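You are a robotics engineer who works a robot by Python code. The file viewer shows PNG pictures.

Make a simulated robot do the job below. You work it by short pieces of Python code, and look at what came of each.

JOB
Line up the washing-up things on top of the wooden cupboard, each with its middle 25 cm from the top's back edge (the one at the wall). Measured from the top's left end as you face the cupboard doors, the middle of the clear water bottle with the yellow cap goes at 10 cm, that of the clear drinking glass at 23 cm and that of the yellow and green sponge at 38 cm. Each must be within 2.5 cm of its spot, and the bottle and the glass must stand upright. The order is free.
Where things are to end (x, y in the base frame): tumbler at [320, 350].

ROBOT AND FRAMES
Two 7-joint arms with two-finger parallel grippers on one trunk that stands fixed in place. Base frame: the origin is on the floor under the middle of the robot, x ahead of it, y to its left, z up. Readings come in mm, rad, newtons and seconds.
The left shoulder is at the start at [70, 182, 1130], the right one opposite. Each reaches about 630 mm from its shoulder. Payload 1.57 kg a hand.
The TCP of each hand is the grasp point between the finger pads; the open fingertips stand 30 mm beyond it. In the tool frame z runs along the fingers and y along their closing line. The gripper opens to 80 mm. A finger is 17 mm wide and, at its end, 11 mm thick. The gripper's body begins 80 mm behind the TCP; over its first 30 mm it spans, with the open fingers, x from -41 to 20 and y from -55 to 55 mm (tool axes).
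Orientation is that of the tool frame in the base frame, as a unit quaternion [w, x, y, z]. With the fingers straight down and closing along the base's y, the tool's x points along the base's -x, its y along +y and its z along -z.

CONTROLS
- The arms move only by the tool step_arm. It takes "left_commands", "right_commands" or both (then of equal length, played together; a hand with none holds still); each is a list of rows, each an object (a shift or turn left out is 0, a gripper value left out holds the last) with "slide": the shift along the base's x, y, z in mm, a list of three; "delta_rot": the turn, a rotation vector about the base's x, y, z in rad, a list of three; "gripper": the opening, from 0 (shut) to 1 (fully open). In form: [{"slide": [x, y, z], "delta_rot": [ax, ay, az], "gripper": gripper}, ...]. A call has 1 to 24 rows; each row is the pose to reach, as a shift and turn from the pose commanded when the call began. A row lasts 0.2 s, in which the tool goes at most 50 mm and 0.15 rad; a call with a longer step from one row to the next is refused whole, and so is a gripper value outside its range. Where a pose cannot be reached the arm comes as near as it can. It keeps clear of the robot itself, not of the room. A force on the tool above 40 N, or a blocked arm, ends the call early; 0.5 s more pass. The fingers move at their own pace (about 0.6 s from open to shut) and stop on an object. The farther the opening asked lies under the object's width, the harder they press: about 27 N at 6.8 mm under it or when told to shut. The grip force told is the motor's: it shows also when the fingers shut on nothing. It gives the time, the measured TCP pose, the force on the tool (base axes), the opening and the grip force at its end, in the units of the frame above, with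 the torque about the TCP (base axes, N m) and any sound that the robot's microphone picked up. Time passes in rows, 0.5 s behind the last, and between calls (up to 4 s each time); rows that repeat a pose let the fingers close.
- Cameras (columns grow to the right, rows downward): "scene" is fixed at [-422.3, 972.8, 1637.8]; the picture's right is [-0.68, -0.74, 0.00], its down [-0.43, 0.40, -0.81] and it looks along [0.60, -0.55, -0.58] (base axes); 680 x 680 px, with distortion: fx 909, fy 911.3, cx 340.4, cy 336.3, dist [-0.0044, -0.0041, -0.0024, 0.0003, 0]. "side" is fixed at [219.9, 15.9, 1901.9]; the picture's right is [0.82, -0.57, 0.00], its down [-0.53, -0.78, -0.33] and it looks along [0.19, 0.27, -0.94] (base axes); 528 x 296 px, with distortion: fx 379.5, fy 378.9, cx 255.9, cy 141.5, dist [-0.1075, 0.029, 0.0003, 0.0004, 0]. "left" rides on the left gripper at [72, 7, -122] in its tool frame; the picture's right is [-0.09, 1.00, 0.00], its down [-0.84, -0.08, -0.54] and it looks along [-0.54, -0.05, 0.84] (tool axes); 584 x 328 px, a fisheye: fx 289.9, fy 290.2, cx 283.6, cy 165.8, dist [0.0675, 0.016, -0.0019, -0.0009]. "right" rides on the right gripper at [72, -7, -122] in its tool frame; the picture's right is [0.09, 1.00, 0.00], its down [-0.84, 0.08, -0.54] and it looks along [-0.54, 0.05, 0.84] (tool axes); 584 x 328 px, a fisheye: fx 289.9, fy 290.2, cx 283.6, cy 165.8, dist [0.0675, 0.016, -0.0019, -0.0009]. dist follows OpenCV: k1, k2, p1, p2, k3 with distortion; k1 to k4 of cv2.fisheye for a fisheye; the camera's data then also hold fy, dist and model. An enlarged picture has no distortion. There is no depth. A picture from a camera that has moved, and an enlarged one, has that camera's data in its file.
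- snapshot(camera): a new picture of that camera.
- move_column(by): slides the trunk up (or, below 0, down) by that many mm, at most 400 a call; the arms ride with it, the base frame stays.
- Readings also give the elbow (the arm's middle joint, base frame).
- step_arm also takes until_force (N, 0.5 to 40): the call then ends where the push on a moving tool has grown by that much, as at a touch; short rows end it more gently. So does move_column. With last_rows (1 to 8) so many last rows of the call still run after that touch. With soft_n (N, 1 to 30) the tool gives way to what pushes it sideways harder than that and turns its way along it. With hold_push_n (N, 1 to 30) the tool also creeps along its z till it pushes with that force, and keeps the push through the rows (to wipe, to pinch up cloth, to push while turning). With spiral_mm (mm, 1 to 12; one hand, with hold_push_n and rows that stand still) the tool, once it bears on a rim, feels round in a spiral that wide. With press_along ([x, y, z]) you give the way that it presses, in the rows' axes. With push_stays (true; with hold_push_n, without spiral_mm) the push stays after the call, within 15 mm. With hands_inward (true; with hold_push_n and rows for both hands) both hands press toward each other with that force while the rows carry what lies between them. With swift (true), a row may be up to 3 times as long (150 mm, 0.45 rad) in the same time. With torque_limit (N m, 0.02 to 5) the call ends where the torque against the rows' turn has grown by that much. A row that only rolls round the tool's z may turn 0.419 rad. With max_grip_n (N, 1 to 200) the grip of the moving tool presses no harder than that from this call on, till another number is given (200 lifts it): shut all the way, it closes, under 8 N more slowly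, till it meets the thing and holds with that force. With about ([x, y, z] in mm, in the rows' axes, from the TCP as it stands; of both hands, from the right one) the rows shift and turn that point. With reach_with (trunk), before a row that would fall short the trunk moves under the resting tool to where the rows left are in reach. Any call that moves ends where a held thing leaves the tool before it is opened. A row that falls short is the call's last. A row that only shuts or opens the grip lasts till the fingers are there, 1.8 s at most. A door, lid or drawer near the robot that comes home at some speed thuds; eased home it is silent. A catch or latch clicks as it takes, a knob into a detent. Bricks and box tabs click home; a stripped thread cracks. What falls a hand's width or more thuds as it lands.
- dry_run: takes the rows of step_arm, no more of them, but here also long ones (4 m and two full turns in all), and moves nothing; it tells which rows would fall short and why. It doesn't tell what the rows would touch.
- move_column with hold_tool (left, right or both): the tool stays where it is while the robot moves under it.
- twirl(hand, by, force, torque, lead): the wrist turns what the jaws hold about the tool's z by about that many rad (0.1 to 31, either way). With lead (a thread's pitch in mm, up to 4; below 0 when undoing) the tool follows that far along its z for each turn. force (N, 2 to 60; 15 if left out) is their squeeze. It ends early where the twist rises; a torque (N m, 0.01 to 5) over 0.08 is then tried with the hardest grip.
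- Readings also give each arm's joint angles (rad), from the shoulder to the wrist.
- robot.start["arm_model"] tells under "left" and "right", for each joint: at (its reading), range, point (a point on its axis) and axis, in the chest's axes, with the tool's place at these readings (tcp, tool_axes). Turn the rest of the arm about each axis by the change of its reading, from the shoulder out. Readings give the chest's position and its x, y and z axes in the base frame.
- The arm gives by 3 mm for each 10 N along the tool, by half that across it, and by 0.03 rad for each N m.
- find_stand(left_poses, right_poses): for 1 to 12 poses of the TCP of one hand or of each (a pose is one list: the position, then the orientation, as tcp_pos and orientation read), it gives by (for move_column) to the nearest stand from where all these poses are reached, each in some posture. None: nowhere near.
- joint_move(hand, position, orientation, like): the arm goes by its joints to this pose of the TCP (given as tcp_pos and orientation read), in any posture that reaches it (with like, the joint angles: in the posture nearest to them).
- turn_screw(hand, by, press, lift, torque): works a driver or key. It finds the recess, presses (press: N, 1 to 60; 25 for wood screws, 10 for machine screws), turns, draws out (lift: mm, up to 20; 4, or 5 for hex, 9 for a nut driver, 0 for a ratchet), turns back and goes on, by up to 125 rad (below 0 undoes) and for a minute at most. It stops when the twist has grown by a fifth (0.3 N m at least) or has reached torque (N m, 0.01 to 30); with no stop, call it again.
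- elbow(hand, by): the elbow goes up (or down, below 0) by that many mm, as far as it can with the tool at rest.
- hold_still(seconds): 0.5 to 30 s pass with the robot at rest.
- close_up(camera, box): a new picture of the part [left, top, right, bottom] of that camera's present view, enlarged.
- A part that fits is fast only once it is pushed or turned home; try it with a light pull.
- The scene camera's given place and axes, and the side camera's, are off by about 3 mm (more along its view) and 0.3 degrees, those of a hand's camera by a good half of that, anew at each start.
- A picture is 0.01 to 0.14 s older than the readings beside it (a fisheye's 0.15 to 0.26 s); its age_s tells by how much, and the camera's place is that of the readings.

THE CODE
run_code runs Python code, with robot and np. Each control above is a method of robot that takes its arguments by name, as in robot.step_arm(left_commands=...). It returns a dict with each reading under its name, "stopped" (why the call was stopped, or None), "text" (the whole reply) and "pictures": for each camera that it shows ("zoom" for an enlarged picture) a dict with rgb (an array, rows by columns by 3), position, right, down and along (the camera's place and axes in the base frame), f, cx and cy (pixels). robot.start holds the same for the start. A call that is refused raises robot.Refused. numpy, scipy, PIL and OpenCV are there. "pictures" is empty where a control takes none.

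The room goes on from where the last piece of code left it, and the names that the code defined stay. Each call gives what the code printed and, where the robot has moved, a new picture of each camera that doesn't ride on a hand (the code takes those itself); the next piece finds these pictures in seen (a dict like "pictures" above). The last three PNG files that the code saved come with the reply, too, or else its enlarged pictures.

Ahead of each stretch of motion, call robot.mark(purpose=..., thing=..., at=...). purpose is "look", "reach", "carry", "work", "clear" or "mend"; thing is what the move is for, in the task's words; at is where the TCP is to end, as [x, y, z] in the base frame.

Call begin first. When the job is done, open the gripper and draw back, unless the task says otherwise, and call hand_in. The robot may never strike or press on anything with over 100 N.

Request:
begin()

```text
The code runs in /workdir/runs/start0.
time: 0.0
left_tcp_pos: [276.6, 351.5, 1046.1]
left_orientation: [0.0, -0.001, 1.0, 0.0]
left_wrist_force: [-0.3, 1.6, -0.1]
left_ft_torque: [-0.01, -0.01, 0.02]
left_opening: 80.0
left_gripper_force: 0.0
left_joint angles: [0.155, 1.976, 0.089, 1.819, 2.023, -1.702, 0.265]
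left_elbow: [78.4, 382.7, 1215.7]
right_tcp_pos: [228.8, 12.8, 1084.8]
right_orientation: [-0.001, 0.0, 1.0, 0.0]
right_wrist_force: [-0.4, 0.0, -0.3]
right_ft_torque: [0.01, 0.01, 0.01]
right_opening: 79.9
right_gripper_force: 0.2
right_joint angles: [1.953, 0.054, -1.131, 1.796, -1.072, 1.895, -1.232]
right_elbow: [271.1, -167.8, 1224.8]
trunk travel left (down, up): [-767.0, 173.0]
chest position: [1.9, 1.8, 1130.4]
chest axes: [[1.0, 0.0004, -0.0018], [-0.0004, 1.0, -0.0019], [0.0018, 0.0019, 1.0]]
at 0 s; pictures: scene, side
```

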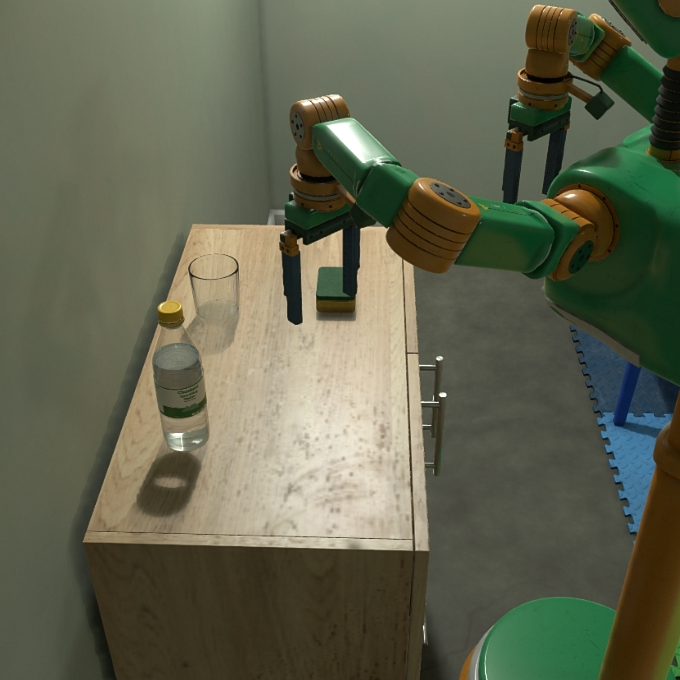

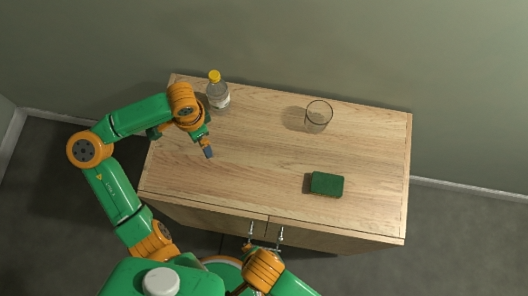

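```python
from PIL import Image
import cv2
s=robot.start
print(s.keys())
for k,v in s['pictures'].items():
    print(k,{a:(b if a!='rgb' else b.shape) for a,b in v.items()})
print(s['arm_model'])
r=robot.snapshot(camera='left'); L0=r['pictures']['left']; print({a:(b if a!='rgb' else b.shape) for a,b in L0.items()})
r=robot.snapshot(camera='right'); R0=r['pictures']['right']; print({a:(b if a!='rgb' else b.shape) for a,b in R0.items()})
def sv(p,n,k=1):
    a=p['rgb'] if isinstance(p,dict) else p
    im=Image.fromarray(np.uint8(a))
    if k!=1: im=im.resize((im.width*k,im.height*k),Image.LANCZOS)
    im.save(n)
sv(L0,'l0.png',2);sv(R0,'r0.png',2); sv(s['pictures']['side'],'side.png',3)
```

```text
dict_keys(['stopped', 'text', 'time', 'left_tcp_pos', 'left_orientation', 'left_wrist_force', 'left_ft_torque', 'left_opening', 'left_gripper_force', 'left_joint angles', 'left_elbow', 'right_tcp_pos', 'right_orientation', 'right_wrist_force', 'right_ft_torque', 'right_opening', 'right_gripper_force', 'right_joint angles', 'right_elbow', 'trunk travel left (down, up)', 'chest position', 'chest axes', 'pictures', 'arm_model'])
scene {'position': array([-422.3,  972.8, 1637.8]), 'right': array([-0.6774, -0.7356,  0.    ]), 'down': array([-0.4291,  0.3952, -0.8122]), 'along': array([ 0.5975, -0.5502, -0.5834]), 'f': 909.0, 'cx': 340.4, 'cy': 336.3, 'fy': 911.3, 'dist': array([-0.0044, -0.0041, -0.0024,  0.0003,  0.    ]), 'model': 'radial', 'age_s': 0.088, 'rgb': (680, 680, 3)}
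right {'position': array([ 156.9,    4.3, 1205.8]), 'right': array([-0.0945,  0.9955, -0.0026]), 'down': array([0.8369, 0.0808, 0.5413]), 'along': array([ 0.5392,  0.0491, -0.8408]), 'f': 289.9, 'cx': 283.6, 'cy': 165.8, 'fy': 290.2, 'dist': array([ 0.0675,  0.016 , -0.0019, -0.0009]), 'model': 'fisheye', 'age_s': 0.223, 'rgb': (328, 584, 3)}
left {'position': array([ 206.6,  359.4, 1169.2]), 'right': array([9.090e-02, 9.958e-01, 2.000e-04]), 'down': array([ 0.8371, -0.0765,  0.5417]), 'along': array([ 0.5394, -0.0491, -0.8406]), 'f': 289.9, 'cx': 283.6, 'cy': 165.8, 'fy': 290.2, 'dist': array([ 0.0675,  0.016 , -0.0019, -0.0009]), 'model': 'fisheye', 'age_s': 0.189, 'rgb': (328, 584, 3)}
side {'position': array([ 219.9,   15.9, 1901.9]), 'right': array([ 0.8244, -0.5661,  0.    ]), 'down': array([-0.5347, -0.7786, -0.3286]), 'along': array([ 0.186 ,  0.2709, -0.9445]), 'f': 379.5, 'cx': 255.9, 'cy': 141.5, 'fy': 378.9, 'dist': array([-0.1075,  0.029 ,  0.0003,  0.0004,  0.    ]), 'model': 'radial', 'age_s': 0.05, 'rgb': (296, 528, 3)}
{'left': {'at': [0.15516, 1.97659, 0.08866, 1.81846, 2.02353, -1.70152, 0.26581], 'range': [[-1.15192, 2.96706], [-0.40143, 2.56563], [-2.56563, 2.56563], [0.03491, 2.51327], [-2.86234, 2.86234], [-2.00713, 2.00713], [-3.00197, 3.00197]], 'point': [[68.0, 127.6, 0.2], [68.0, 179.9, 0.3], [64.0, 240.0, 25.9], [76.3, 379.6, 91.1], [142.0, 382.6, 109.4], [273.1, 347.1, 127.6], [273.3, 347.3, 72.6]], 'axis': [[0.0, -1.0, -0.0019], [0.9877, -0.0003, 0.1562], [0.0617, -0.9181, -0.3916], [0.2305, 0.3948, -0.8894], [-0.9566, 0.2593, -0.1328], [-0.2611, -0.9653, -0.0044], [-0.0034, -0.0036, 1.0]], 'slides': [False, False, False, False, False, False, False], 'tcp': [273.9, 347.8, -82.4], 'tool_axes': [[-1.0, -0.0016, -0.0034], [-0.0016, 1.0, 0.0036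], [0.0034, 0.0036, -1.0]]}, 'right': {'at': [1.95215, 0.05393, -1.13167, 1.79559, -1.07163, 1.89473, -1.23168], 'range': [[-1.15192, 2.96706], [-0.40143, 2.56563], [-2.56563, 2.56563], [0.03491, 2.51327], [-2.86234, 2.86234], [-2.00713, 2.00713], [-3.00197, 3.00197]], 'point': [[68.0, -131.9, -0.3], [68.0, -184.2, -0.4], [128.7, -187.8, 24.0], [267.8, -175.9, 90.3], [266.9, -115.0, 121.2], [223.5, 7.4, 165.2], [223.6, 7.5, 110.2]], 'axis': [[0.0, -1.0, -0.0019], [0.3738, 0.0018, -0.9275], [0.9262, -0.0547, 0.3732], [-0.3596, -0.426, 0.8302], [-0.3172, 0.8925, 0.3206], [-0.9426, -0.3339, -0.0031], [0.0021, 0.0033, -1.0]], 'slides': [False, False, False, False, False, False, False], 'tcp': [223.9, 8.0, -44.8], 'tool_axes': [[-1.0, -0.0012, -0.0021], [-0.0013, 1.0, 0.0033], [0.0021, 0.0033, -1.0]]}}
{'position': array([ 206.6,  359.4, 1169.2]), 'right': array([9.090e-02, 9.958e-01, 2.000e-04]), 'down': array([ 0.8371, -0.0765,  0.5417]), 'along': array([ 0.5394, -0.0491, -0.8406]), 'f': 289.9, 'cx': 283.6, 'cy': 165.8, 'fy': 290.2, 'dist': array([ 0.0675,  0.016 , -0.0019, -0.0009]), 'model': 'fisheye', 'age_s': 0.189, 'rgb': (328, 584, 3)}
{'position': array([ 156.9,    4.3, 1205.8]), 'right': array([-0.0945,  0.9955, -0.0026]), 'down': array([0.8369, 0.0808, 0.5413]), 'along': array([ 0.5392,  0.0491, -0.8408]), 'f': 289.9, 'cx': 283.6, 'cy': 165.8, 'fy': 290.2, 'dist': array([ 0.0675,  0.016 , -0.0019, -0.0009]), 'model': 'fisheye', 'age_s': 0.223, 'rgb': (328, 584, 3)}
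at 0 s; pictures: l0.png, r0.png, side.png
```

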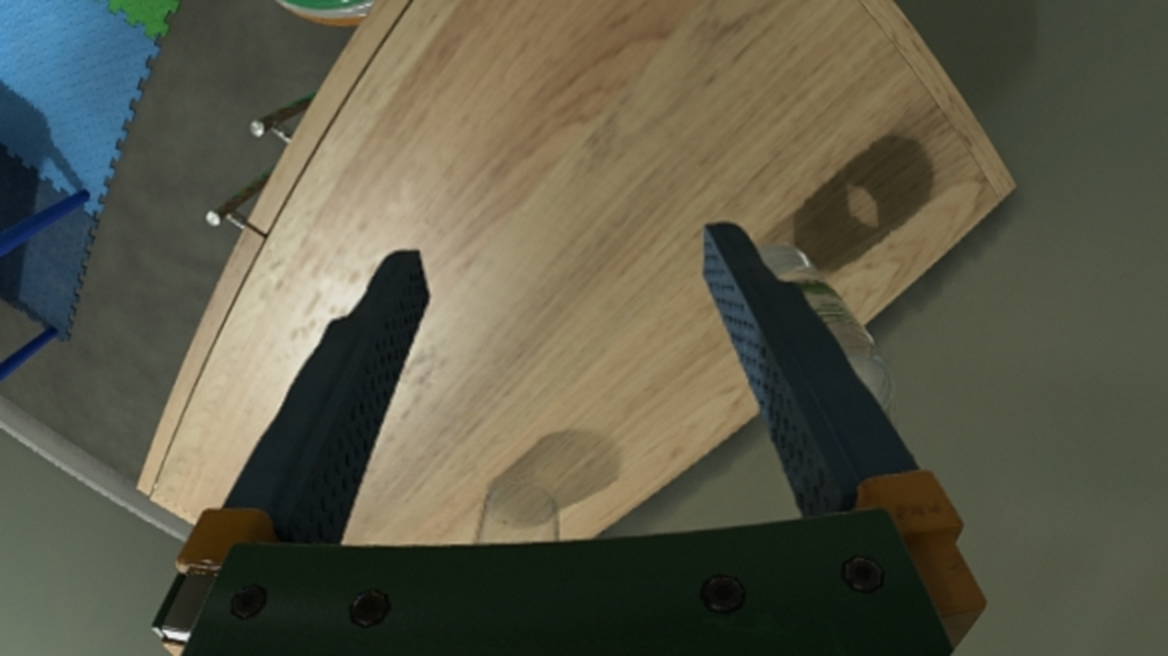

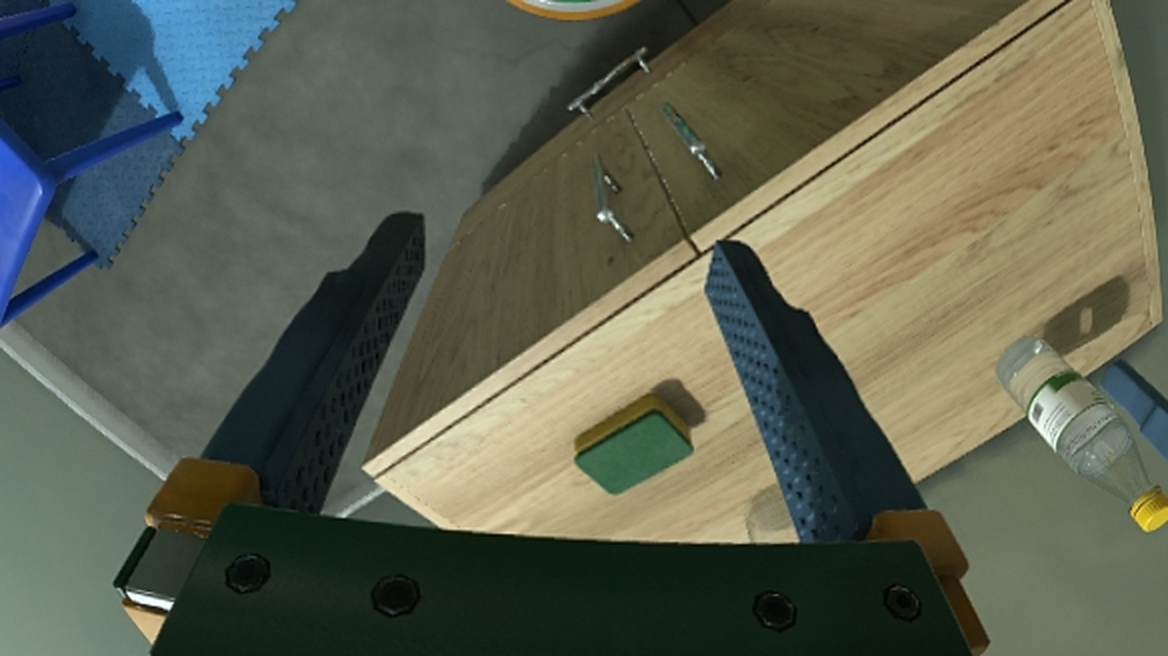

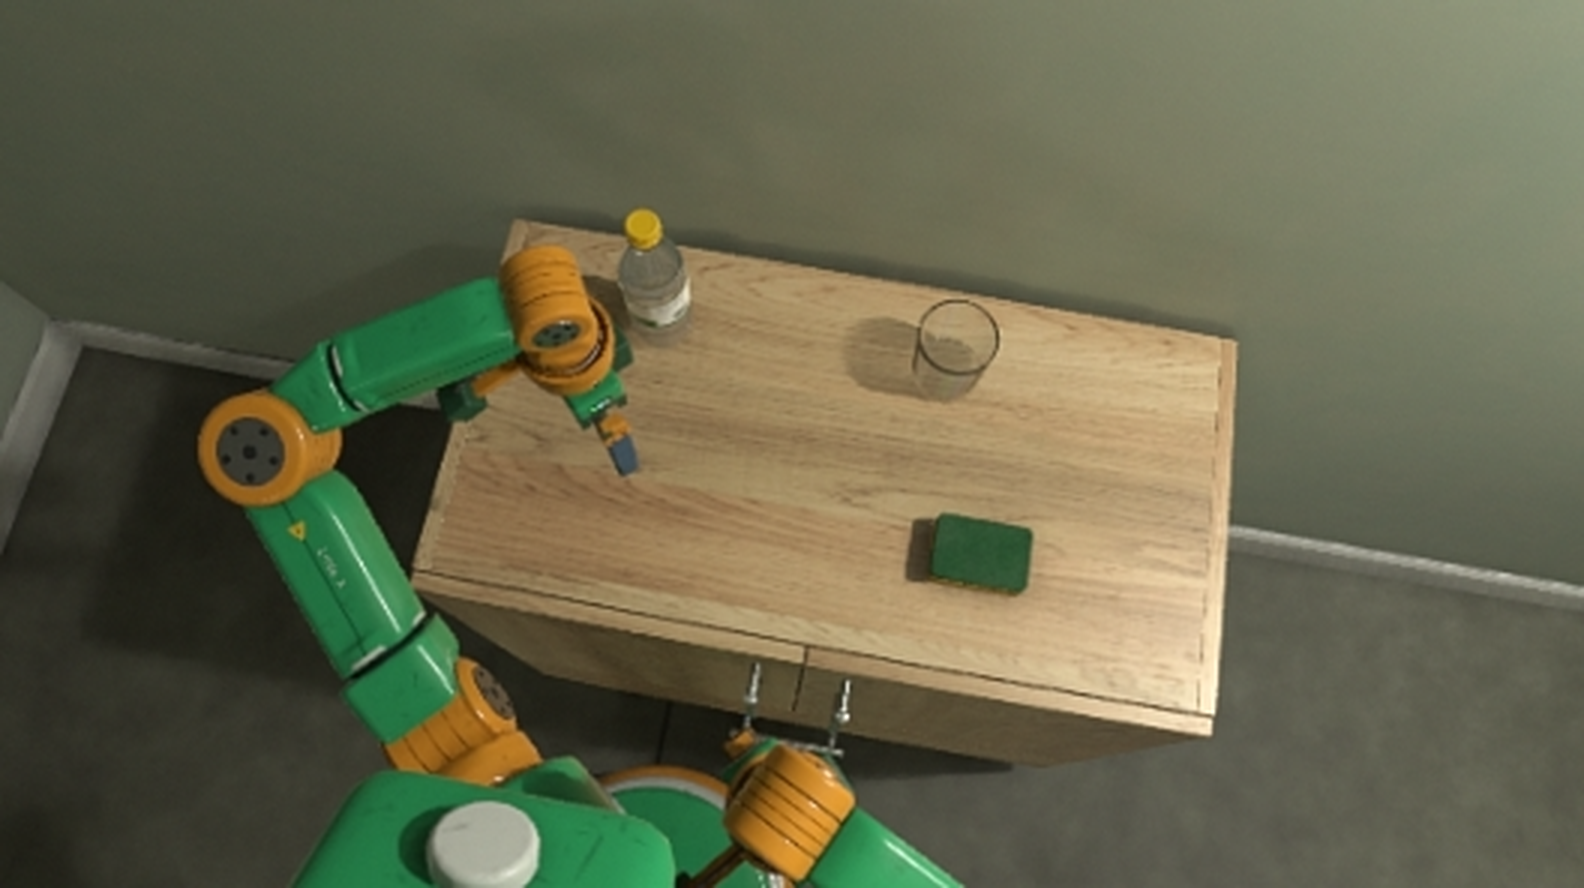

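```python
def ray(p,u,v):
    K=np.array([[p['f'],0,p['cx']],[0,p.get('fy',p['f']),p['cy']],[0,0,1.]])
    pt=np.array([[[u,v]]],float)
    m=p.get('model')
    if m=='fisheye': x,y=cv2.fisheye.undistortPoints(pt,K,np.array(p['dist'],float))[0,0]
    elif m=='radial': x,y=cv2.undistortPointsIter(pt,K,np.array(p['dist'],float),None,None,(3,100,1e-10))[0,0]
    else: x,y=(u-K[0,2])/K[0,0],(v-K[1,2])/K[1,1]
    d=x*np.array(p['right'])+y*np.array(p['down'])+np.array(p['along'])
    return np.array(p['position'],float),d/np.linalg.norm(d)
def proj(p,X):
    X=np.atleast_2d(np.array(X,float))-p['position']
    c=np.stack([X@p['right'],X@p['down'],X@p['along']],1)
    K=np.array([[p['f'],0,p['cx']],[0,p.get('fy',p['f']),p['cy']],[0,0,1.]])
    m=p.get('model')
    if m=='fisheye': q=cv2.fisheye.projectPoints(c[None],np.zeros(3),np.zeros(3),K,np.array(p['dist'],float))[0][0]
    else: q=cv2.projectPoints(c,np.zeros(3),np.zeros(3),K,np.array(p['dist'],float) if m=='radial' else None)[0][:,0]
    return q
def onz(p,u,v,z):
    o,d=ray(p,u,v); return o+d*(z-o[2])/d[2]
def tri(*obs):
    A=np.zeros((3,3));b=np.zeros(3);rs=[]
    for p,u,v in obs:
        o,d=ray(p,u,v);M=np.eye(3)-np.outer(d,d);A+=M;b+=M@o;rs.append((o,M))
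    X=np.linalg.solve(A,b)
    return X.round(1),[round(float(np.linalg.norm(M@(X-o))),1) for o,M in rs]
def zoom(cam,box,name=None):
    z=robot.close_up(camera=cam,box=box)['pictures']['zoom']
    if name: sv(z,name)
    return z
SC=s['pictures']['scene'];SD=s['pictures']['side']
Z1=zoom('scene',[130,230,370,470],'z1.png')
print({a:(b if a!='rgb' else b.shape) for a,b in Z1.items()})
Z2=zoom('side',[160,55,280,135],'z2.png')
Z3=zoom('side',[280,90,430,210],'z3.png')
print({a:(b if a!='rgb' else b.shape) for a,b in Z2.items()})
print('BL',tri((SC,83,542),(SD,516/3-.33,220/3-.33),(L0,1016/2,186/2),(R0,1161/2,323/2)))
print('BR',tri((SC,192,224),(SD,1237/3-.33,341/3-.33)))
print('FL door',tri((SC,429,550),(SD,411/3-.33,588/3-.33)))
print('FR door',tri((SD,1212/3-.33,736/3-.33),(L0,136/2,488/2),(R0,362/2,467/2)))
```

```text
{'position': array([-422.3,  972.8, 1637.8]), 'right': array([-0.6774, -0.7356,  0.    ]), 'down': array([-0.4291,  0.3952, -0.8122]), 'along': array([ 0.5975, -0.5502, -0.5834]), 'f': 2573.1, 'cx': 596.2, 'cy': 300.6, 'age_s': 0.088, 'rgb': (680, 680, 3)}
{'position': array([ 219.9,   15.9, 1901.9]), 'right': array([ 0.8244, -0.5661,  0.    ]), 'down': array([-0.5347, -0.7786, -0.3286]), 'along': array([ 0.186 ,  0.2709, -0.9445]), 'f': 1384.2, 'cx': 396.9, 'cy': 319.9, 'age_s': 0.05, 'rgb': (296, 528, 3)}
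BL (array([342.4, 695. , 795.5]), [3.4, 3.6, 2.0, 3.3])
BR (array([915.2, 129.5, 786.5]), [1.7, 1.7])
FL door (array([ 47.9, 394.6, 791.9]), [0.2, 0.2])
FR door (array([ 606.6, -168.2,  801.2]), [1.4, 1.9, 2.6])
at 0 s; pictures: z1.png, z2.png, z3.png
```

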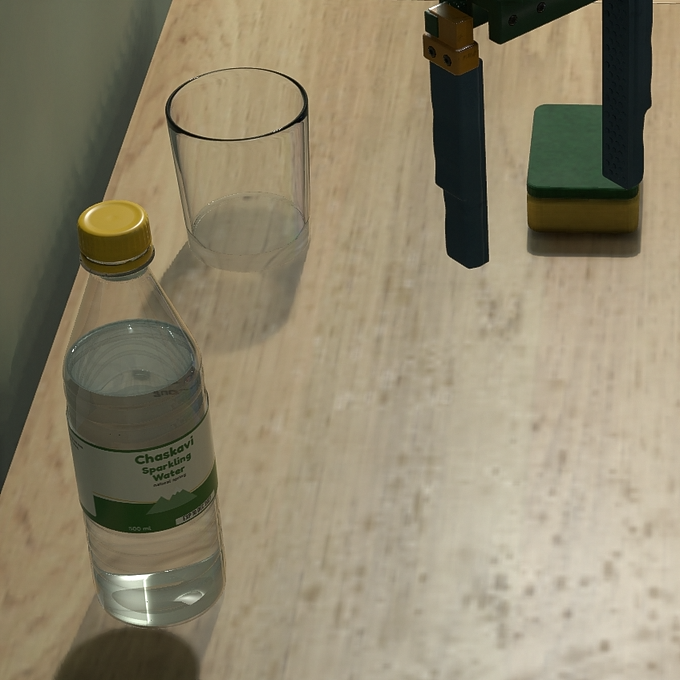

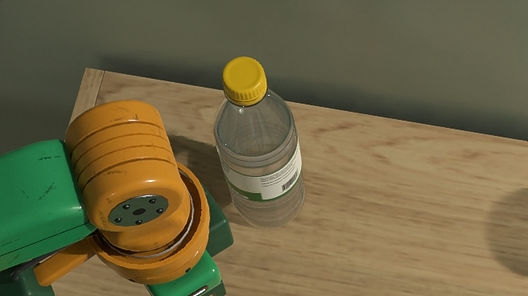

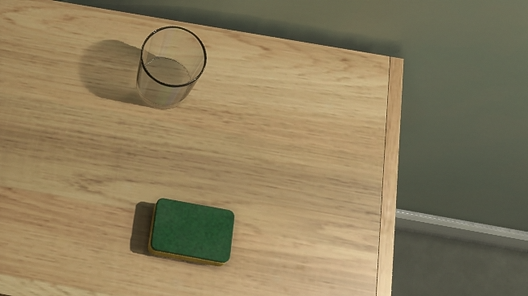

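```python
Z4=zoom('side',[275,90,363,140]);sv(Z4,'z4.png',2)
Z5=zoom('side',[283,160,371,210]);sv(Z5,'z5.png',2)
Z6=zoom('scene',[155,235,275,355],'z6.png')
print('cap',tri((Z1,113,217),(Z2,243,73)))
print('glass rim',tri((Z1,237,104),(Z3,174,56)))
```

```text
cap (array([ 411.5,  492.8, 1008.7]), [0.4, 0.4])
glass rim (array([628.1, 279.1, 881.1]), [1.3, 1.3])
at 0 s; pictures: z4.png, z5.png, z6.png
```

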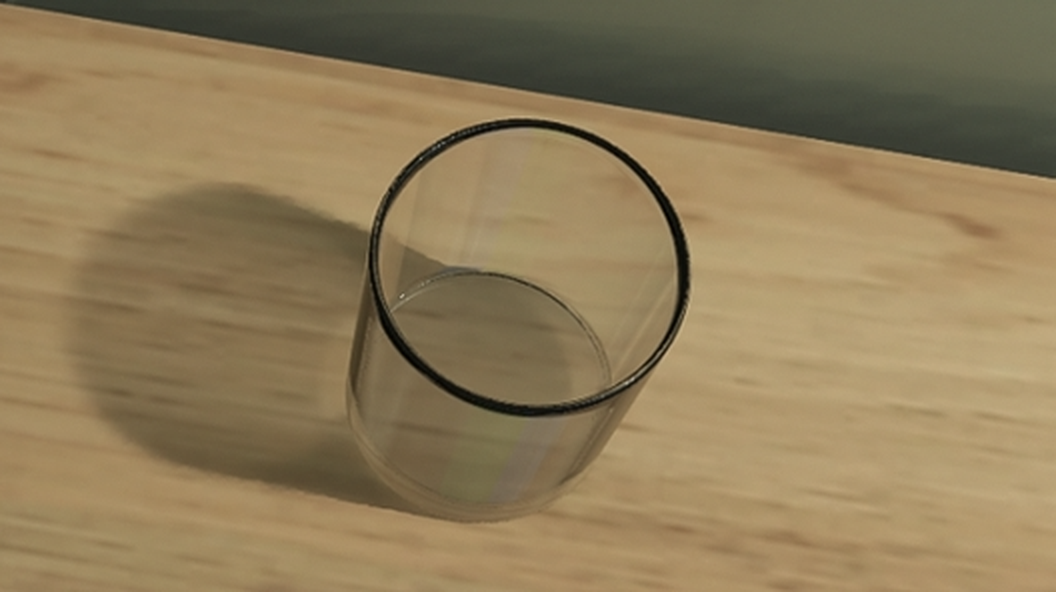

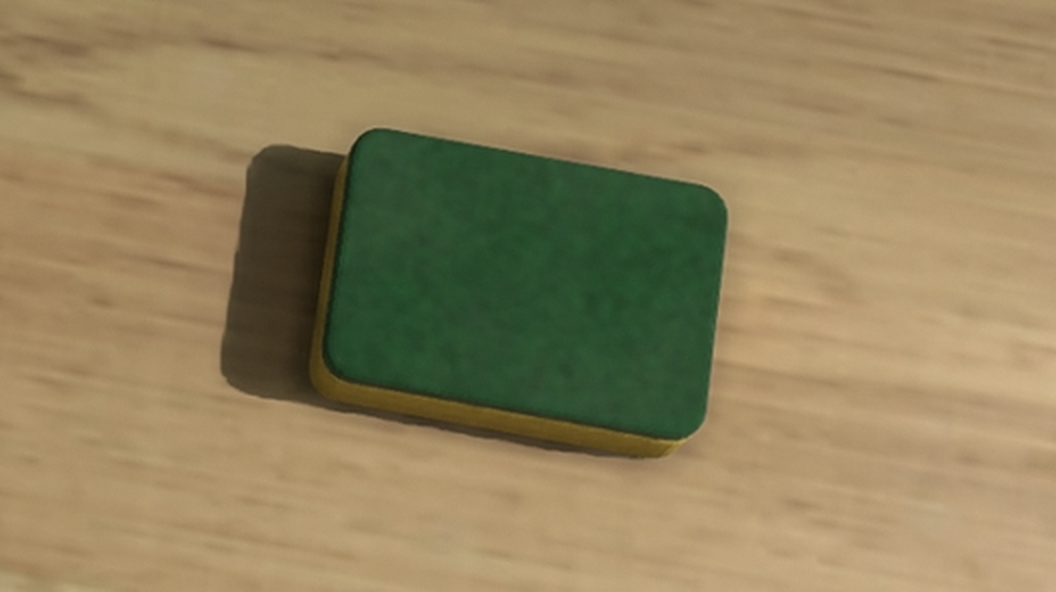

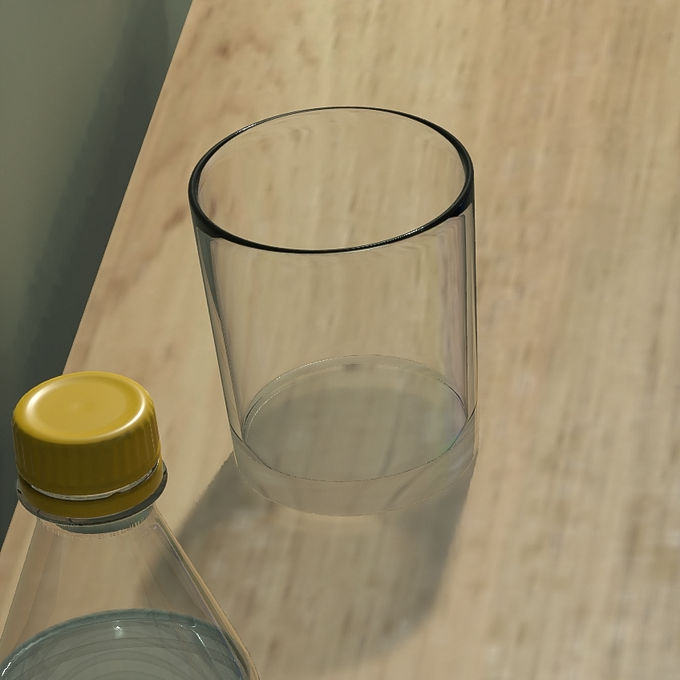

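```python
from scipy.optimize import least_squares
def h(u): return (u+.5)/2-.5
def circ(P):
    P=np.array(P)[:,:2];A=np.c_[2*P,np.ones(len(P))];x=np.linalg.lstsq(A,(P**2).sum(1),rcond=None)[0]
    r=np.sqrt(x[2]+x[0]**2+x[1]**2);return x[:2].round(1),round(2*r,1),np.std(np.linalg.norm(P-x[:2],axis=1)).round(2)
for z in (876,881,886,890):
    print(z,'side',circ([onz(Z4,h(u),h(v),z) for u,v in [(369,258),(520,118),(691,278),(540,417),(415,158),(645,168),(650,373),(415,367)]]),
     'scene',circ([onz(Z6,u,v,z) for u,v in [(188,190),(345,106),(474,172),(315,254)]]))
for z in (786,792,798):
    print(z,'base side',circ([onz(Z4,h(u),h(v),z) for u,v in [(347,410),(375,474),(420,508),(480,522),(540,511),(585,478)]]),
     'scene',circ([onz(Z6,u,v,z) for u,v in [(235,462),(260,495),(300,512),(345,516),(410,506),(460,477),(475,445)]]))
for z in (820,826):
  sp=[onz(Z5,h(u),h(v),z) for u,v in [(353,122),(731,188),(703,444),(320,376)]]
  print(np.round(sp,1),np.mean(sp,0),[np.linalg.norm(sp[i]-sp[i-1]).round(1) for i in range(4)], np.degrees(np.arctan2(*(sp[1]+sp[2]-sp[0]-sp[3])[[1,0]])))
print(tri((Z5,h(353),h(122)),(Z1,526,188)),tri((Z5,h(731),h(188)),(Z1,535,104)))
Z7=zoom('scene',[60,400,450,680],'z7.png')
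Z8=zoom('side',[125,60,285,210]);sv(Z8,'z8.png',2)
Z9=zoom('side',[280,100,440,255]);sv(Z9,'z9.png',2)
```

```text
876 side (array([628.5, 279.6]), np.float64(81.3), np.float64(0.19)) scene (array([637.4, 274.5]), np.float64(80.7), np.float64(0.02))
881 side (array([626.5, 278.3]), np.float64(80.9), np.float64(0.19)) scene (array([630.4, 279.1]), np.float64(80.1), np.float64(0.02))
886 side (array([624.5, 277. ]), np.float64(80.5), np.float64(0.19)) scene (array([623.5, 283.7]), np.float64(79.6), np.float64(0.02))
890 side (array([622.9, 276. ]), np.float64(80.2), np.float64(0.19)) scene (array([617.9, 287.4]), np.float64(79.2), np.float64(0.02))
786 base side (array([628.8, 279.7]), np.float64(71.6), np.float64(0.17)) scene (array([634.4, 276.9]), np.float64(70.3), np.float64(0.21))
792 base side (array([626.6, 278.3]), np.float64(71.2), np.float64(0.17)) scene (array([626.9, 281.8]), np.float64(69.8), np.float64(0.2))
798 base side (array([624.4, 276.9]), np.float64(70.8), np.float64(0.17)) scene (array([619.5, 286.7]), np.float64(69.3), np.float64(0.2))
[[519.6 157.2 820. ]
 [587.6  89.7 820. ]
 [541.1  43.  820. ]
 [473.4 110.1 820. ]] [530.40836398 100.01136276 820.        ] [np.float64(66.0), np.float64(95.8), np.float64(65.9), np.float64(95.3)] -44.7590396094282
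[[517.9 156.4 826. ]
 [585.6  89.3 826. ]
 [539.3  42.9 826. ]
 [472.  109.6 826. ]] [528.68634699  99.54489804 826.        ] [np.float64(65.6), np.float64(95.3), np.float64(65.6), np.float64(94.7)] -44.75903960942823
(array([520.2, 157.9, 822.8]), [1.7, 1.7]) (array([588.5,  90.6, 821.1]), [1.6, 1.6])
at 0 s; pictures: z7.png, z8.png, z9.png
```

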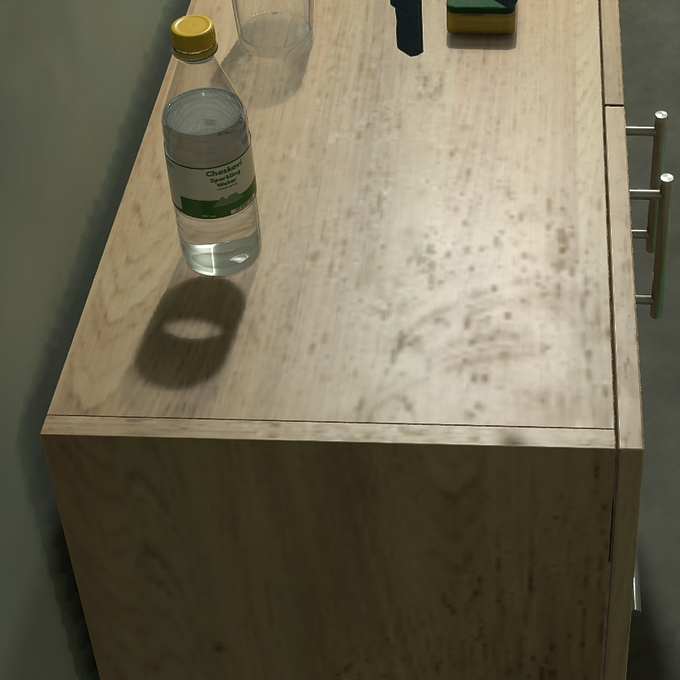

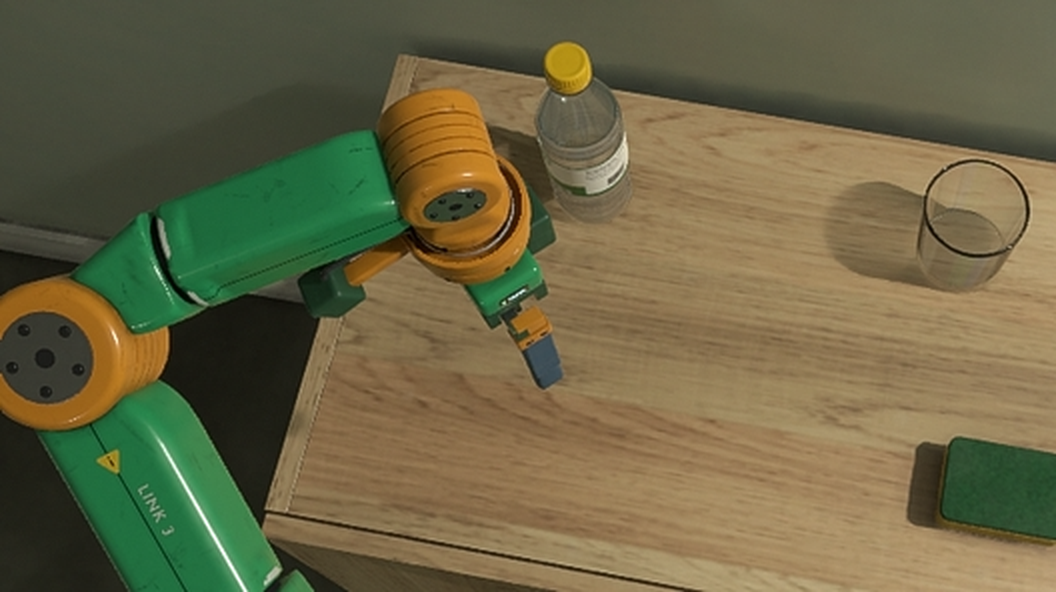

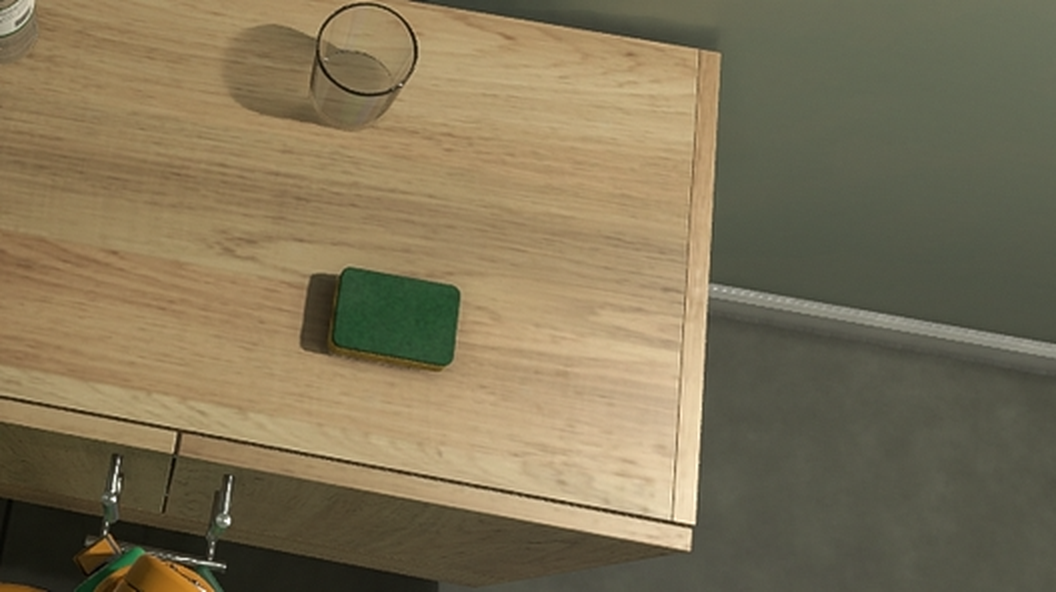

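```python
print('BL',tri((Z7,40.5,433.5),(Z8,h(399),h(54))))
print('FL',tri((Z7,615,447),(Z8,h(265),h(511))))
print('FLd',tri((Z7,644,448.5),(Z8,h(260),h(529))))
print('gap',tri((Z7,623,105),(Z9,h(176),h(453))), tri((Z7,623,105),(Z9,h(176),h(453)),(R0,h(691),h(240))))
for z in (788,792,796):
    BLs=onz(Z8,h(399),h(54),z);FLs=onz(Z8,h(265),h(511),z);BRs=onz(Z9,h(720.5),h(53),z);FRs=onz(Z9,h(695),h(524),z)
    print(z,BLs.round(1),FLs.round(1),BRs.round(1),FRs.round(1),np.linalg.norm(BLs-BRs),np.linalg.norm(FLs-FRs),np.linalg.norm(BLs-FLs),np.linalg.norm(BRs-FRs))
    print('  scene',onz(Z7,40.5,433.5,z).round(1),onz(Z7,615,447,z).round(1),onz(SC,192,224,z).round(1))
    U=(BRs-BLs);U/=np.linalg.norm(U);V=np.array([U[1],-U[0],0])
    print('  U',U,np.degrees(np.arctan2(U[1],U[0])),[ (BLs+a*U+250*V).round(1) for a in (100,230,380)])
ZL=zoom('left',[300,40,560,230],'zl.png')
ZR=zoom('right',[440,140,584,280],'zr.png')
ZG=zoom('scene',[460,0,680,220],'zg.png')
```

```text
BL (array([342.9, 694.7, 790.8]), [0.2, 0.2])
FL (array([ 59.7, 409.6, 793.8]), [0.9, 0.9])
FLd (array([ 47.6, 397.7, 794.2]), [2.1, 2.1])
gap (array([330.3, 114.7, 790.5]), [1.4, 1.4]) (array([329.2, 115.7, 791.2]), [1.6, 1.8, 1.6])
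788 [343.3 696.6 788. ] [ 58.2 411.2 788. ] [912.6 126.9 788. ] [ 628.1 -156.5  788. ] 805.3665676813134 804.4600674298174 403.45181767653173 401.5246580265329
  scene [345.1 693.7 788. ] [ 63.8 406.2 788. ] [915.2 131.2 788. ]
  U [ 0.70681812 -0.70739533  0.        ] -45.02338537421432 [array([237.2, 449.1, 788. ]), array([329.1, 357.2, 788. ]), array([435.1, 251.1, 788. ])]
792 [342.9 694.1 792. ] [ 58.7 409.8 792. ] [910.1 126.5 792. ] [ 626.7 -155.9  792. ] 802.4745071096955 801.5712620884768 402.0030275959984 400.08278835052414
  scene [341.5 695.  792. ] [ 61.5 408.9 792. ] [908.9 135.1 792. ]
  U [ 0.70681812 -0.70739533  0.        ] -45.02338537421432 [array([236.7, 446.7, 792. ]), array([328.6, 354.7, 792. ]), array([434.6, 248.6, 792. ])]
796 [342.4 691.7 796. ] [ 59.3 408.4 796. ] [907.6 126.1 796. ] [ 625.2 -155.3  796. ] 799.5824465380778 798.6824567471363 400.55423751546505 398.6409186745155
  scene [337.9 696.3 796. ] [ 59.2 411.5 796. ] [902.6 139.1 796. ]
  U [ 0.70681812 -0.70739533  0.        ] -45.02338537421432 [array([236.3, 444.3, 796. ]), array([328.2, 352.3, 796. ]), array([434.2, 246.2, 796. ])]
at 0 s; pictures: zl.png, zr.png, zg.png
```

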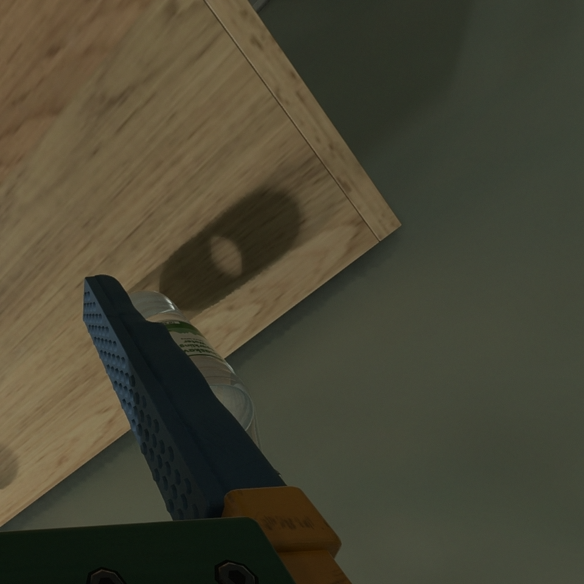

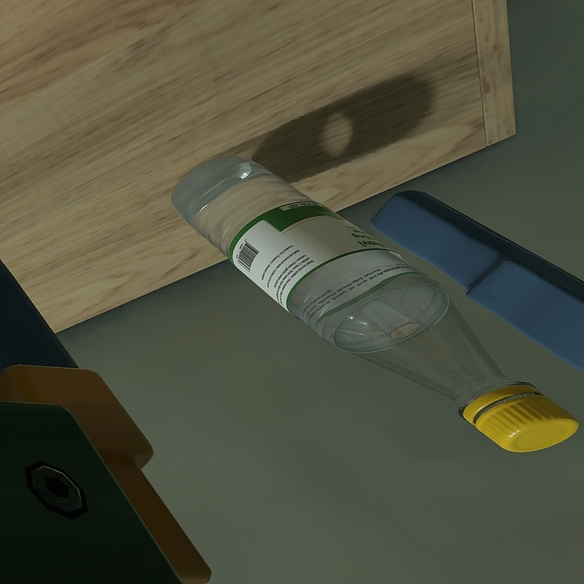

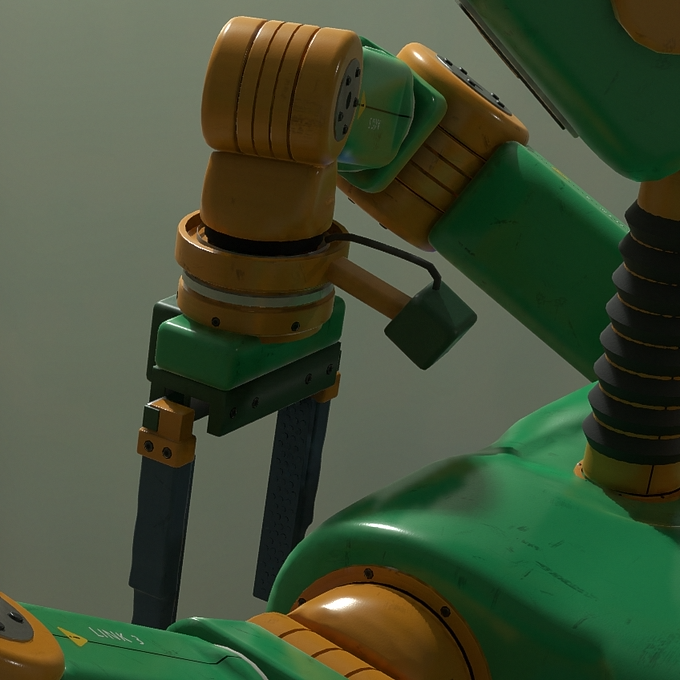

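```python
ZR2=zoom('right',[170,80,370,280],'zr2.png')
ZL2=zoom('left',[50,50,320,300],'zl2.png')
from scipy.spatial.transform import Rotation as Rot, Slerp
def q2R(q): return Rot.from_quat([q[1],q[2],q[3],q[0]])
def R2q(R): 
    x,y,z,w=R.as_quat(); return [float(w),float(x),float(y),float(z)]
ZG2=zoom('scene',[495,55,635,195])
im=ZG2['rgb'].copy()
Rr=q2R(s['right_orientation']);Pr=np.array(s['right_tcp_pos'])
def drawbox(im,p,c,ax,lo,hi,col):
    import itertools
    cs=list(itertools.product((0,1),repeat=3))
    P=[c+sum(ax[i]*(hi[i] if k[i] else lo[i]) for i in range(3)) for k in cs]
    q=proj(p,P)
    for i,a in enumerate(cs):
        for j,b in enumerate(cs):
            if i<j and sum(abs(np.array(a)-b))==1: cv2.line(im,tuple(np.int32(q[i].round())),tuple(np.int32(q[j].round())),col,1,cv2.LINE_AA)
drawbox(im,ZG2,R0['position'],[R0['right'],R0['down'],R0['along']],[-15,-15,-30],[15,15,0],(255,0,0))
drawbox(im,ZG2,Pr,Rr.as_matrix().T,[-41,-55,-110],[20,55,-80],(255,255,0))
drawbox(im,ZG2,Pr,Rr.as_matrix().T,[-8.5,40,-80],[8.5,51,30],(0,255,255))
sv(im,'zg2.png')
```

```text
at 0 s; pictures: zr2.png, zl2.png, zg2.png
```

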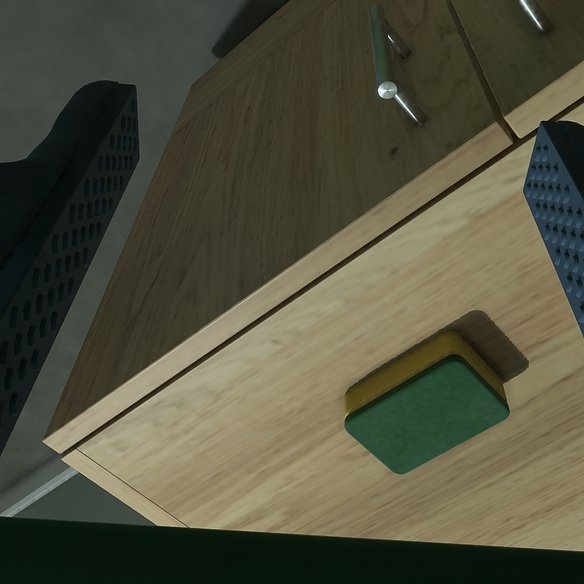

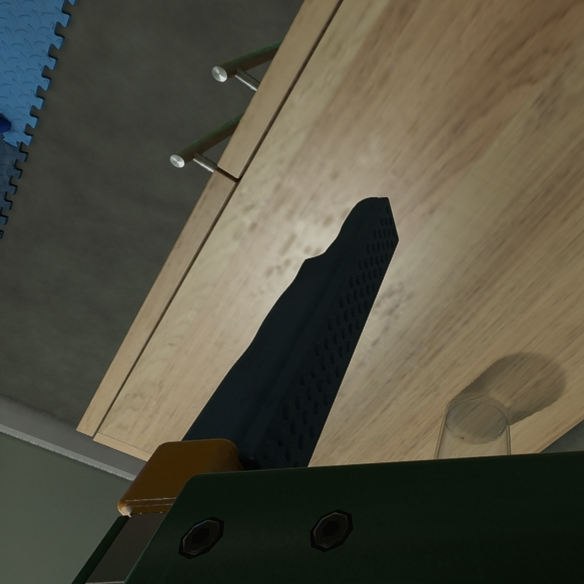

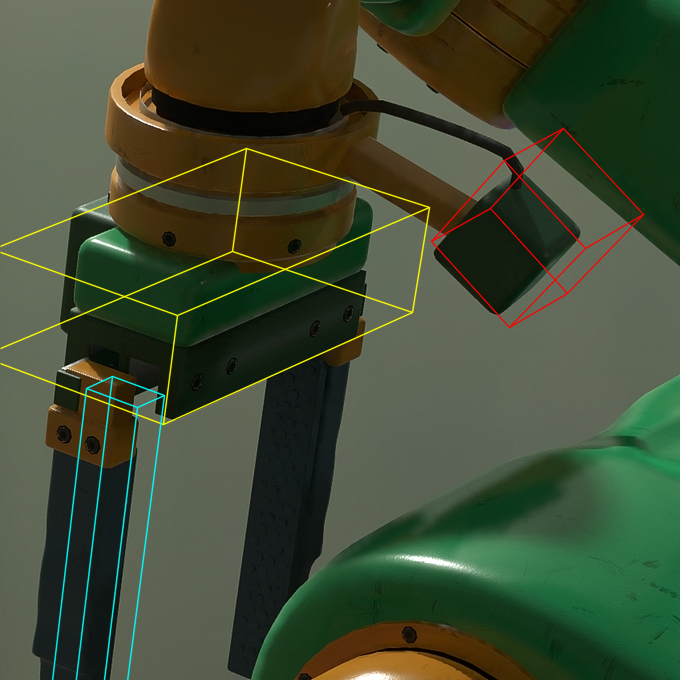

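```python
def adj(p,x):
    R=Rot.from_rotvec(x[3:6]);q=dict(p)
    q['position']=np.array(p['position'])+x[:3]
    for k in('right','down','along'): q[k]=R.apply(np.array(p[k]))
    return q
pts={
'BL':[(0,Z7,40.5,433.5),(1,Z8,h(399),h(54)),(2,ZL,401,225),(3,ZR,516,134)],
'FL':[(0,Z7,615,447),(1,Z8,h(265),h(511))],
'FR':[(1,Z9,h(695),h(524)),(2,ZL2,93,438),(3,ZR2,61,458)],
'BR':[(1,Z9,h(720.5),h(53)),(0,SC,192,224)],
'gap':[(0,Z7,605,105),(1,Z9,h(179),h(431)),(2,ZL2,239,180),(3,ZR2,517,142)],
'cap':[(0,Z6,84,403),(1,Z2,243,73),(3,ZR,543,434)],
'hR':[(0,Z7,661,115),(1,Z9,h(224),h(521)),(2,ZL2,177,161),(3,ZR2,387,90)],
'hL':[(0,Z7,667,178),(1,Z9,h(111),h(500)),(2,ZL2,219.5,73)],
'rim':[(0,Z6,331,179),(1,Z4,h(530),h(266))],
'sp':[(1,Z5,h(527),h(282)),(3,ZR2,428,416)],
}
names=list(pts)
X0=np.array([tri(*[o[1:] for o in pts[n]])[0] for n in names])
def res(x):
    C=x[:24].reshape(4,6);X=x[24:].reshape(-1,3);r=[]
    for n,P in zip(names,X):
        for c,p,u,v in pts[n]:
            o,d=ray(adj(p,C[c]),u,v);e=(P-o)-d*((P-o)@d);r+=list(e/0.7)
    for c in range(4):
        k=1 if c<2 else .6
        r+=list(C[c,:3]/(2.5*k))+list(C[c,3:]/(np.radians(.25)*k))
    zt=X[:5,2];r+=list((zt-zt.mean())/0.5)
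    return np.array(r)
sol=least_squares(res,np.r_[np.zeros(24),X0.ravel()],x_scale=np.r_[np.tile([1,1,1,.001,.001,.001],4),np.ones(X0.size)])
CAL=sol.x[:24].reshape(4,6);XP=dict(zip(names,sol.x[24:].reshape(-1,3)))
print(sol.cost,CAL[:,:3].round(1),np.degrees(CAL[:,3:]).round(2))
for n in names: print(n,XP[n].round(1))
U=XP['BR']-XP['BL']+XP['FR']-XP['FL'];U[2]=0;U/=np.linalg.norm(U);V=np.array([U[1],-U[0],0])
print(np.degrees(np.arctan2(U[1],U[0])),[(XP['BL']+a*U+250*V).round(1) for a in (100,230,380)])
# bottle profile overlay
p=adj(Z1,CAL[0]);im=cv2.resize(Z1['rgb'][180:660,20:280],None,fx=2,fy=2,interpolation=cv2.INTER_CUBIC)
zt=XP['BL'][2]
for hh,rr in((0,28),(20,32),(60,32),(100,32),(120,32),(140,32),(160,27),(216,15)):
    t=np.linspace(0,2*np.pi,60);q=proj(p,np.c_[XP['cap'][0]+rr*np.cos(t),XP['cap'][1]+rr*np.sin(t),np.full(60,zt+hh)])
    q=(q-[20,180])*2+.5
    cv2.polylines(im,[np.int32(q)],True,(255,0,0),1);cv2.putText(im,str(hh),(int(q[:,0].max())+5,int(q[:,1].mean())),0,.5,(0,0,255))
sv(im,'bp.png')
```

```text
15.285942323291145 [[ 0.8 -0.3  0.7]
 [-2.9  0.5  2.3]
 [-1.2 -1.  -0.5]
 [ 1.9  0.9 -0.6]] [[-0.17 -0.18 -0.33]
 [-0.01 -0.02  0.05]
 [ 0.02  0.15  0.13]
 [ 0.   -0.   -0.06]]
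BL [338.9 689.9 801.7]
FL [ 57.6 407.3 801.8]
FR [ 621.3 -155.1  801.8]
BR [903.5 126.9 801.6]
gap [337.3 125.5 801.3]
cap [ 406.2  489.3 1018. ]
hR [331.3  52.2 756.1]
hL [266.  116.8 754.5]
rim [620.2 276.6 893.3]
sp [525.5 100.4 829.8]
-44.928458093634184 [array([233.2, 442.3, 801.7]), array([325.2, 350.5, 801.7]), array([431.4, 244.5, 801.7])]
at 0 s; pictures: bp.png
```

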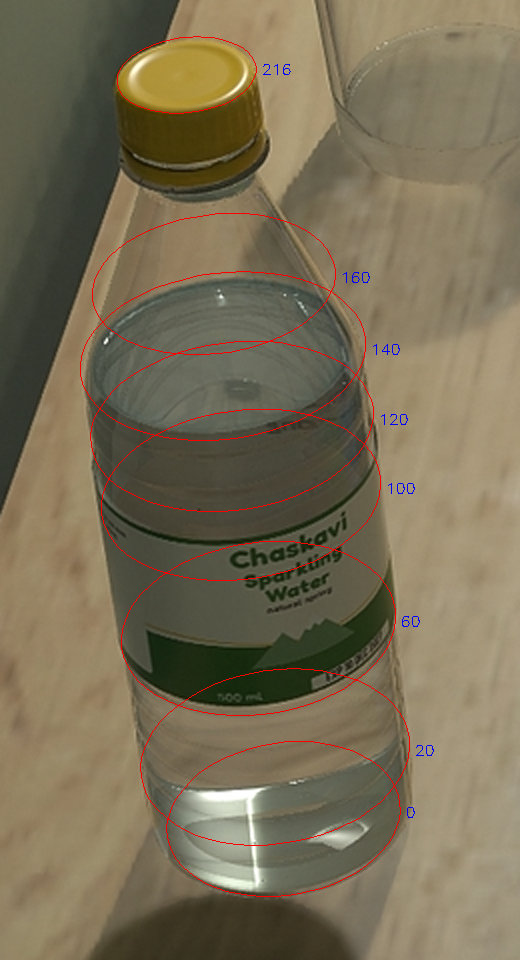

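```python
RD=Rot.from_rotvec([0,np.pi,0])
def ori(az,t): return Rot.from_euler('z',az,degrees=True)*Rot.from_euler('y',-t,degrees=True)*RD
def dirv(az): return np.array([np.cos(np.radians(az)),np.sin(np.radians(az)),0])
ZT=801.
SPOT={n:XP['BL']+a*U+250*V for n,a in(('bottle',100),('glass',230),('sponge',380))}
def at(c,az,back,z): p=np.array([c[0],c[1],z],float)-back*dirv(az); return p
def pose(p,R): return [float(a) for a in p]+R2q(R)
cands={}
for t in (25,30,35): cands['sp%d'%t]=(at(XP['sp'],-45,9,836),ori(-45,t)); cands['spS%d'%t]=(at(SPOT['sponge'],-45,9,836),ori(-45,t))
for az in (-15,-8,0,10):
    for t in (50,55): cands['gl%d_%d'%(az,t)]=(at(XP['rim'],az,6,ZT+36),ori(az,t))
for az in (0,15,30): cands['glS%d'%az]=(at(SPOT['glass'],az,6,ZT+36),ori(az,52))
for az in (30,45): cands['bo%d'%az]=(at(XP['cap'],az,6,ZT+120),ori(az,52))
for az in (30,45,58): cands['boS%d'%az]=(at(SPOT['bottle'],az,6,ZT+120),ori(az,52))
for k,(p,R) in cands.items():
    r=robot.find_stand(left_poses=[pose(p,R)]);print(k,p.round(),r['text'][:200])
```

```text
sp25 [519. 107. 836.] by: -100.0
spS25 [425. 251. 836.] by: 0.0
sp30 [519. 107. 836.] by: -100.0
spS30 [425. 251. 836.] by: 0.0
sp35 [519. 107. 836.] by: -100.0
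spS35 [425. 251. 836.] by: 0.0
gl-15_50 [614. 278. 837.] by: None
gl-15_55 [614. 278. 837.] by: None
gl-8_50 [614. 277. 837.] by: None
gl-8_55 [614. 277. 837.] by: -200.0
gl0_50 [614. 277. 837.] by: -100.0
gl0_55 [614. 277. 837.] by: -200.0
gl10_50 [614. 276. 837.] by: -100.0
gl10_55 [614. 276. 837.] by: -200.0
glS0 [319. 350. 837.] by: 0.0
glS15 [319. 349. 837.] by: 0.0
glS30 [320. 347. 837.] by: 0.0
bo30 [401. 486. 921.] by: 0.0
bo45 [402. 485. 921.] by: 0.0
boS30 [228. 439. 921.] by: 0.0
boS45 [229. 438. 921.] by: 100.0
boS58 [230. 437. 921.] by: 100.0
at 0 s; pictures: scene, side
```

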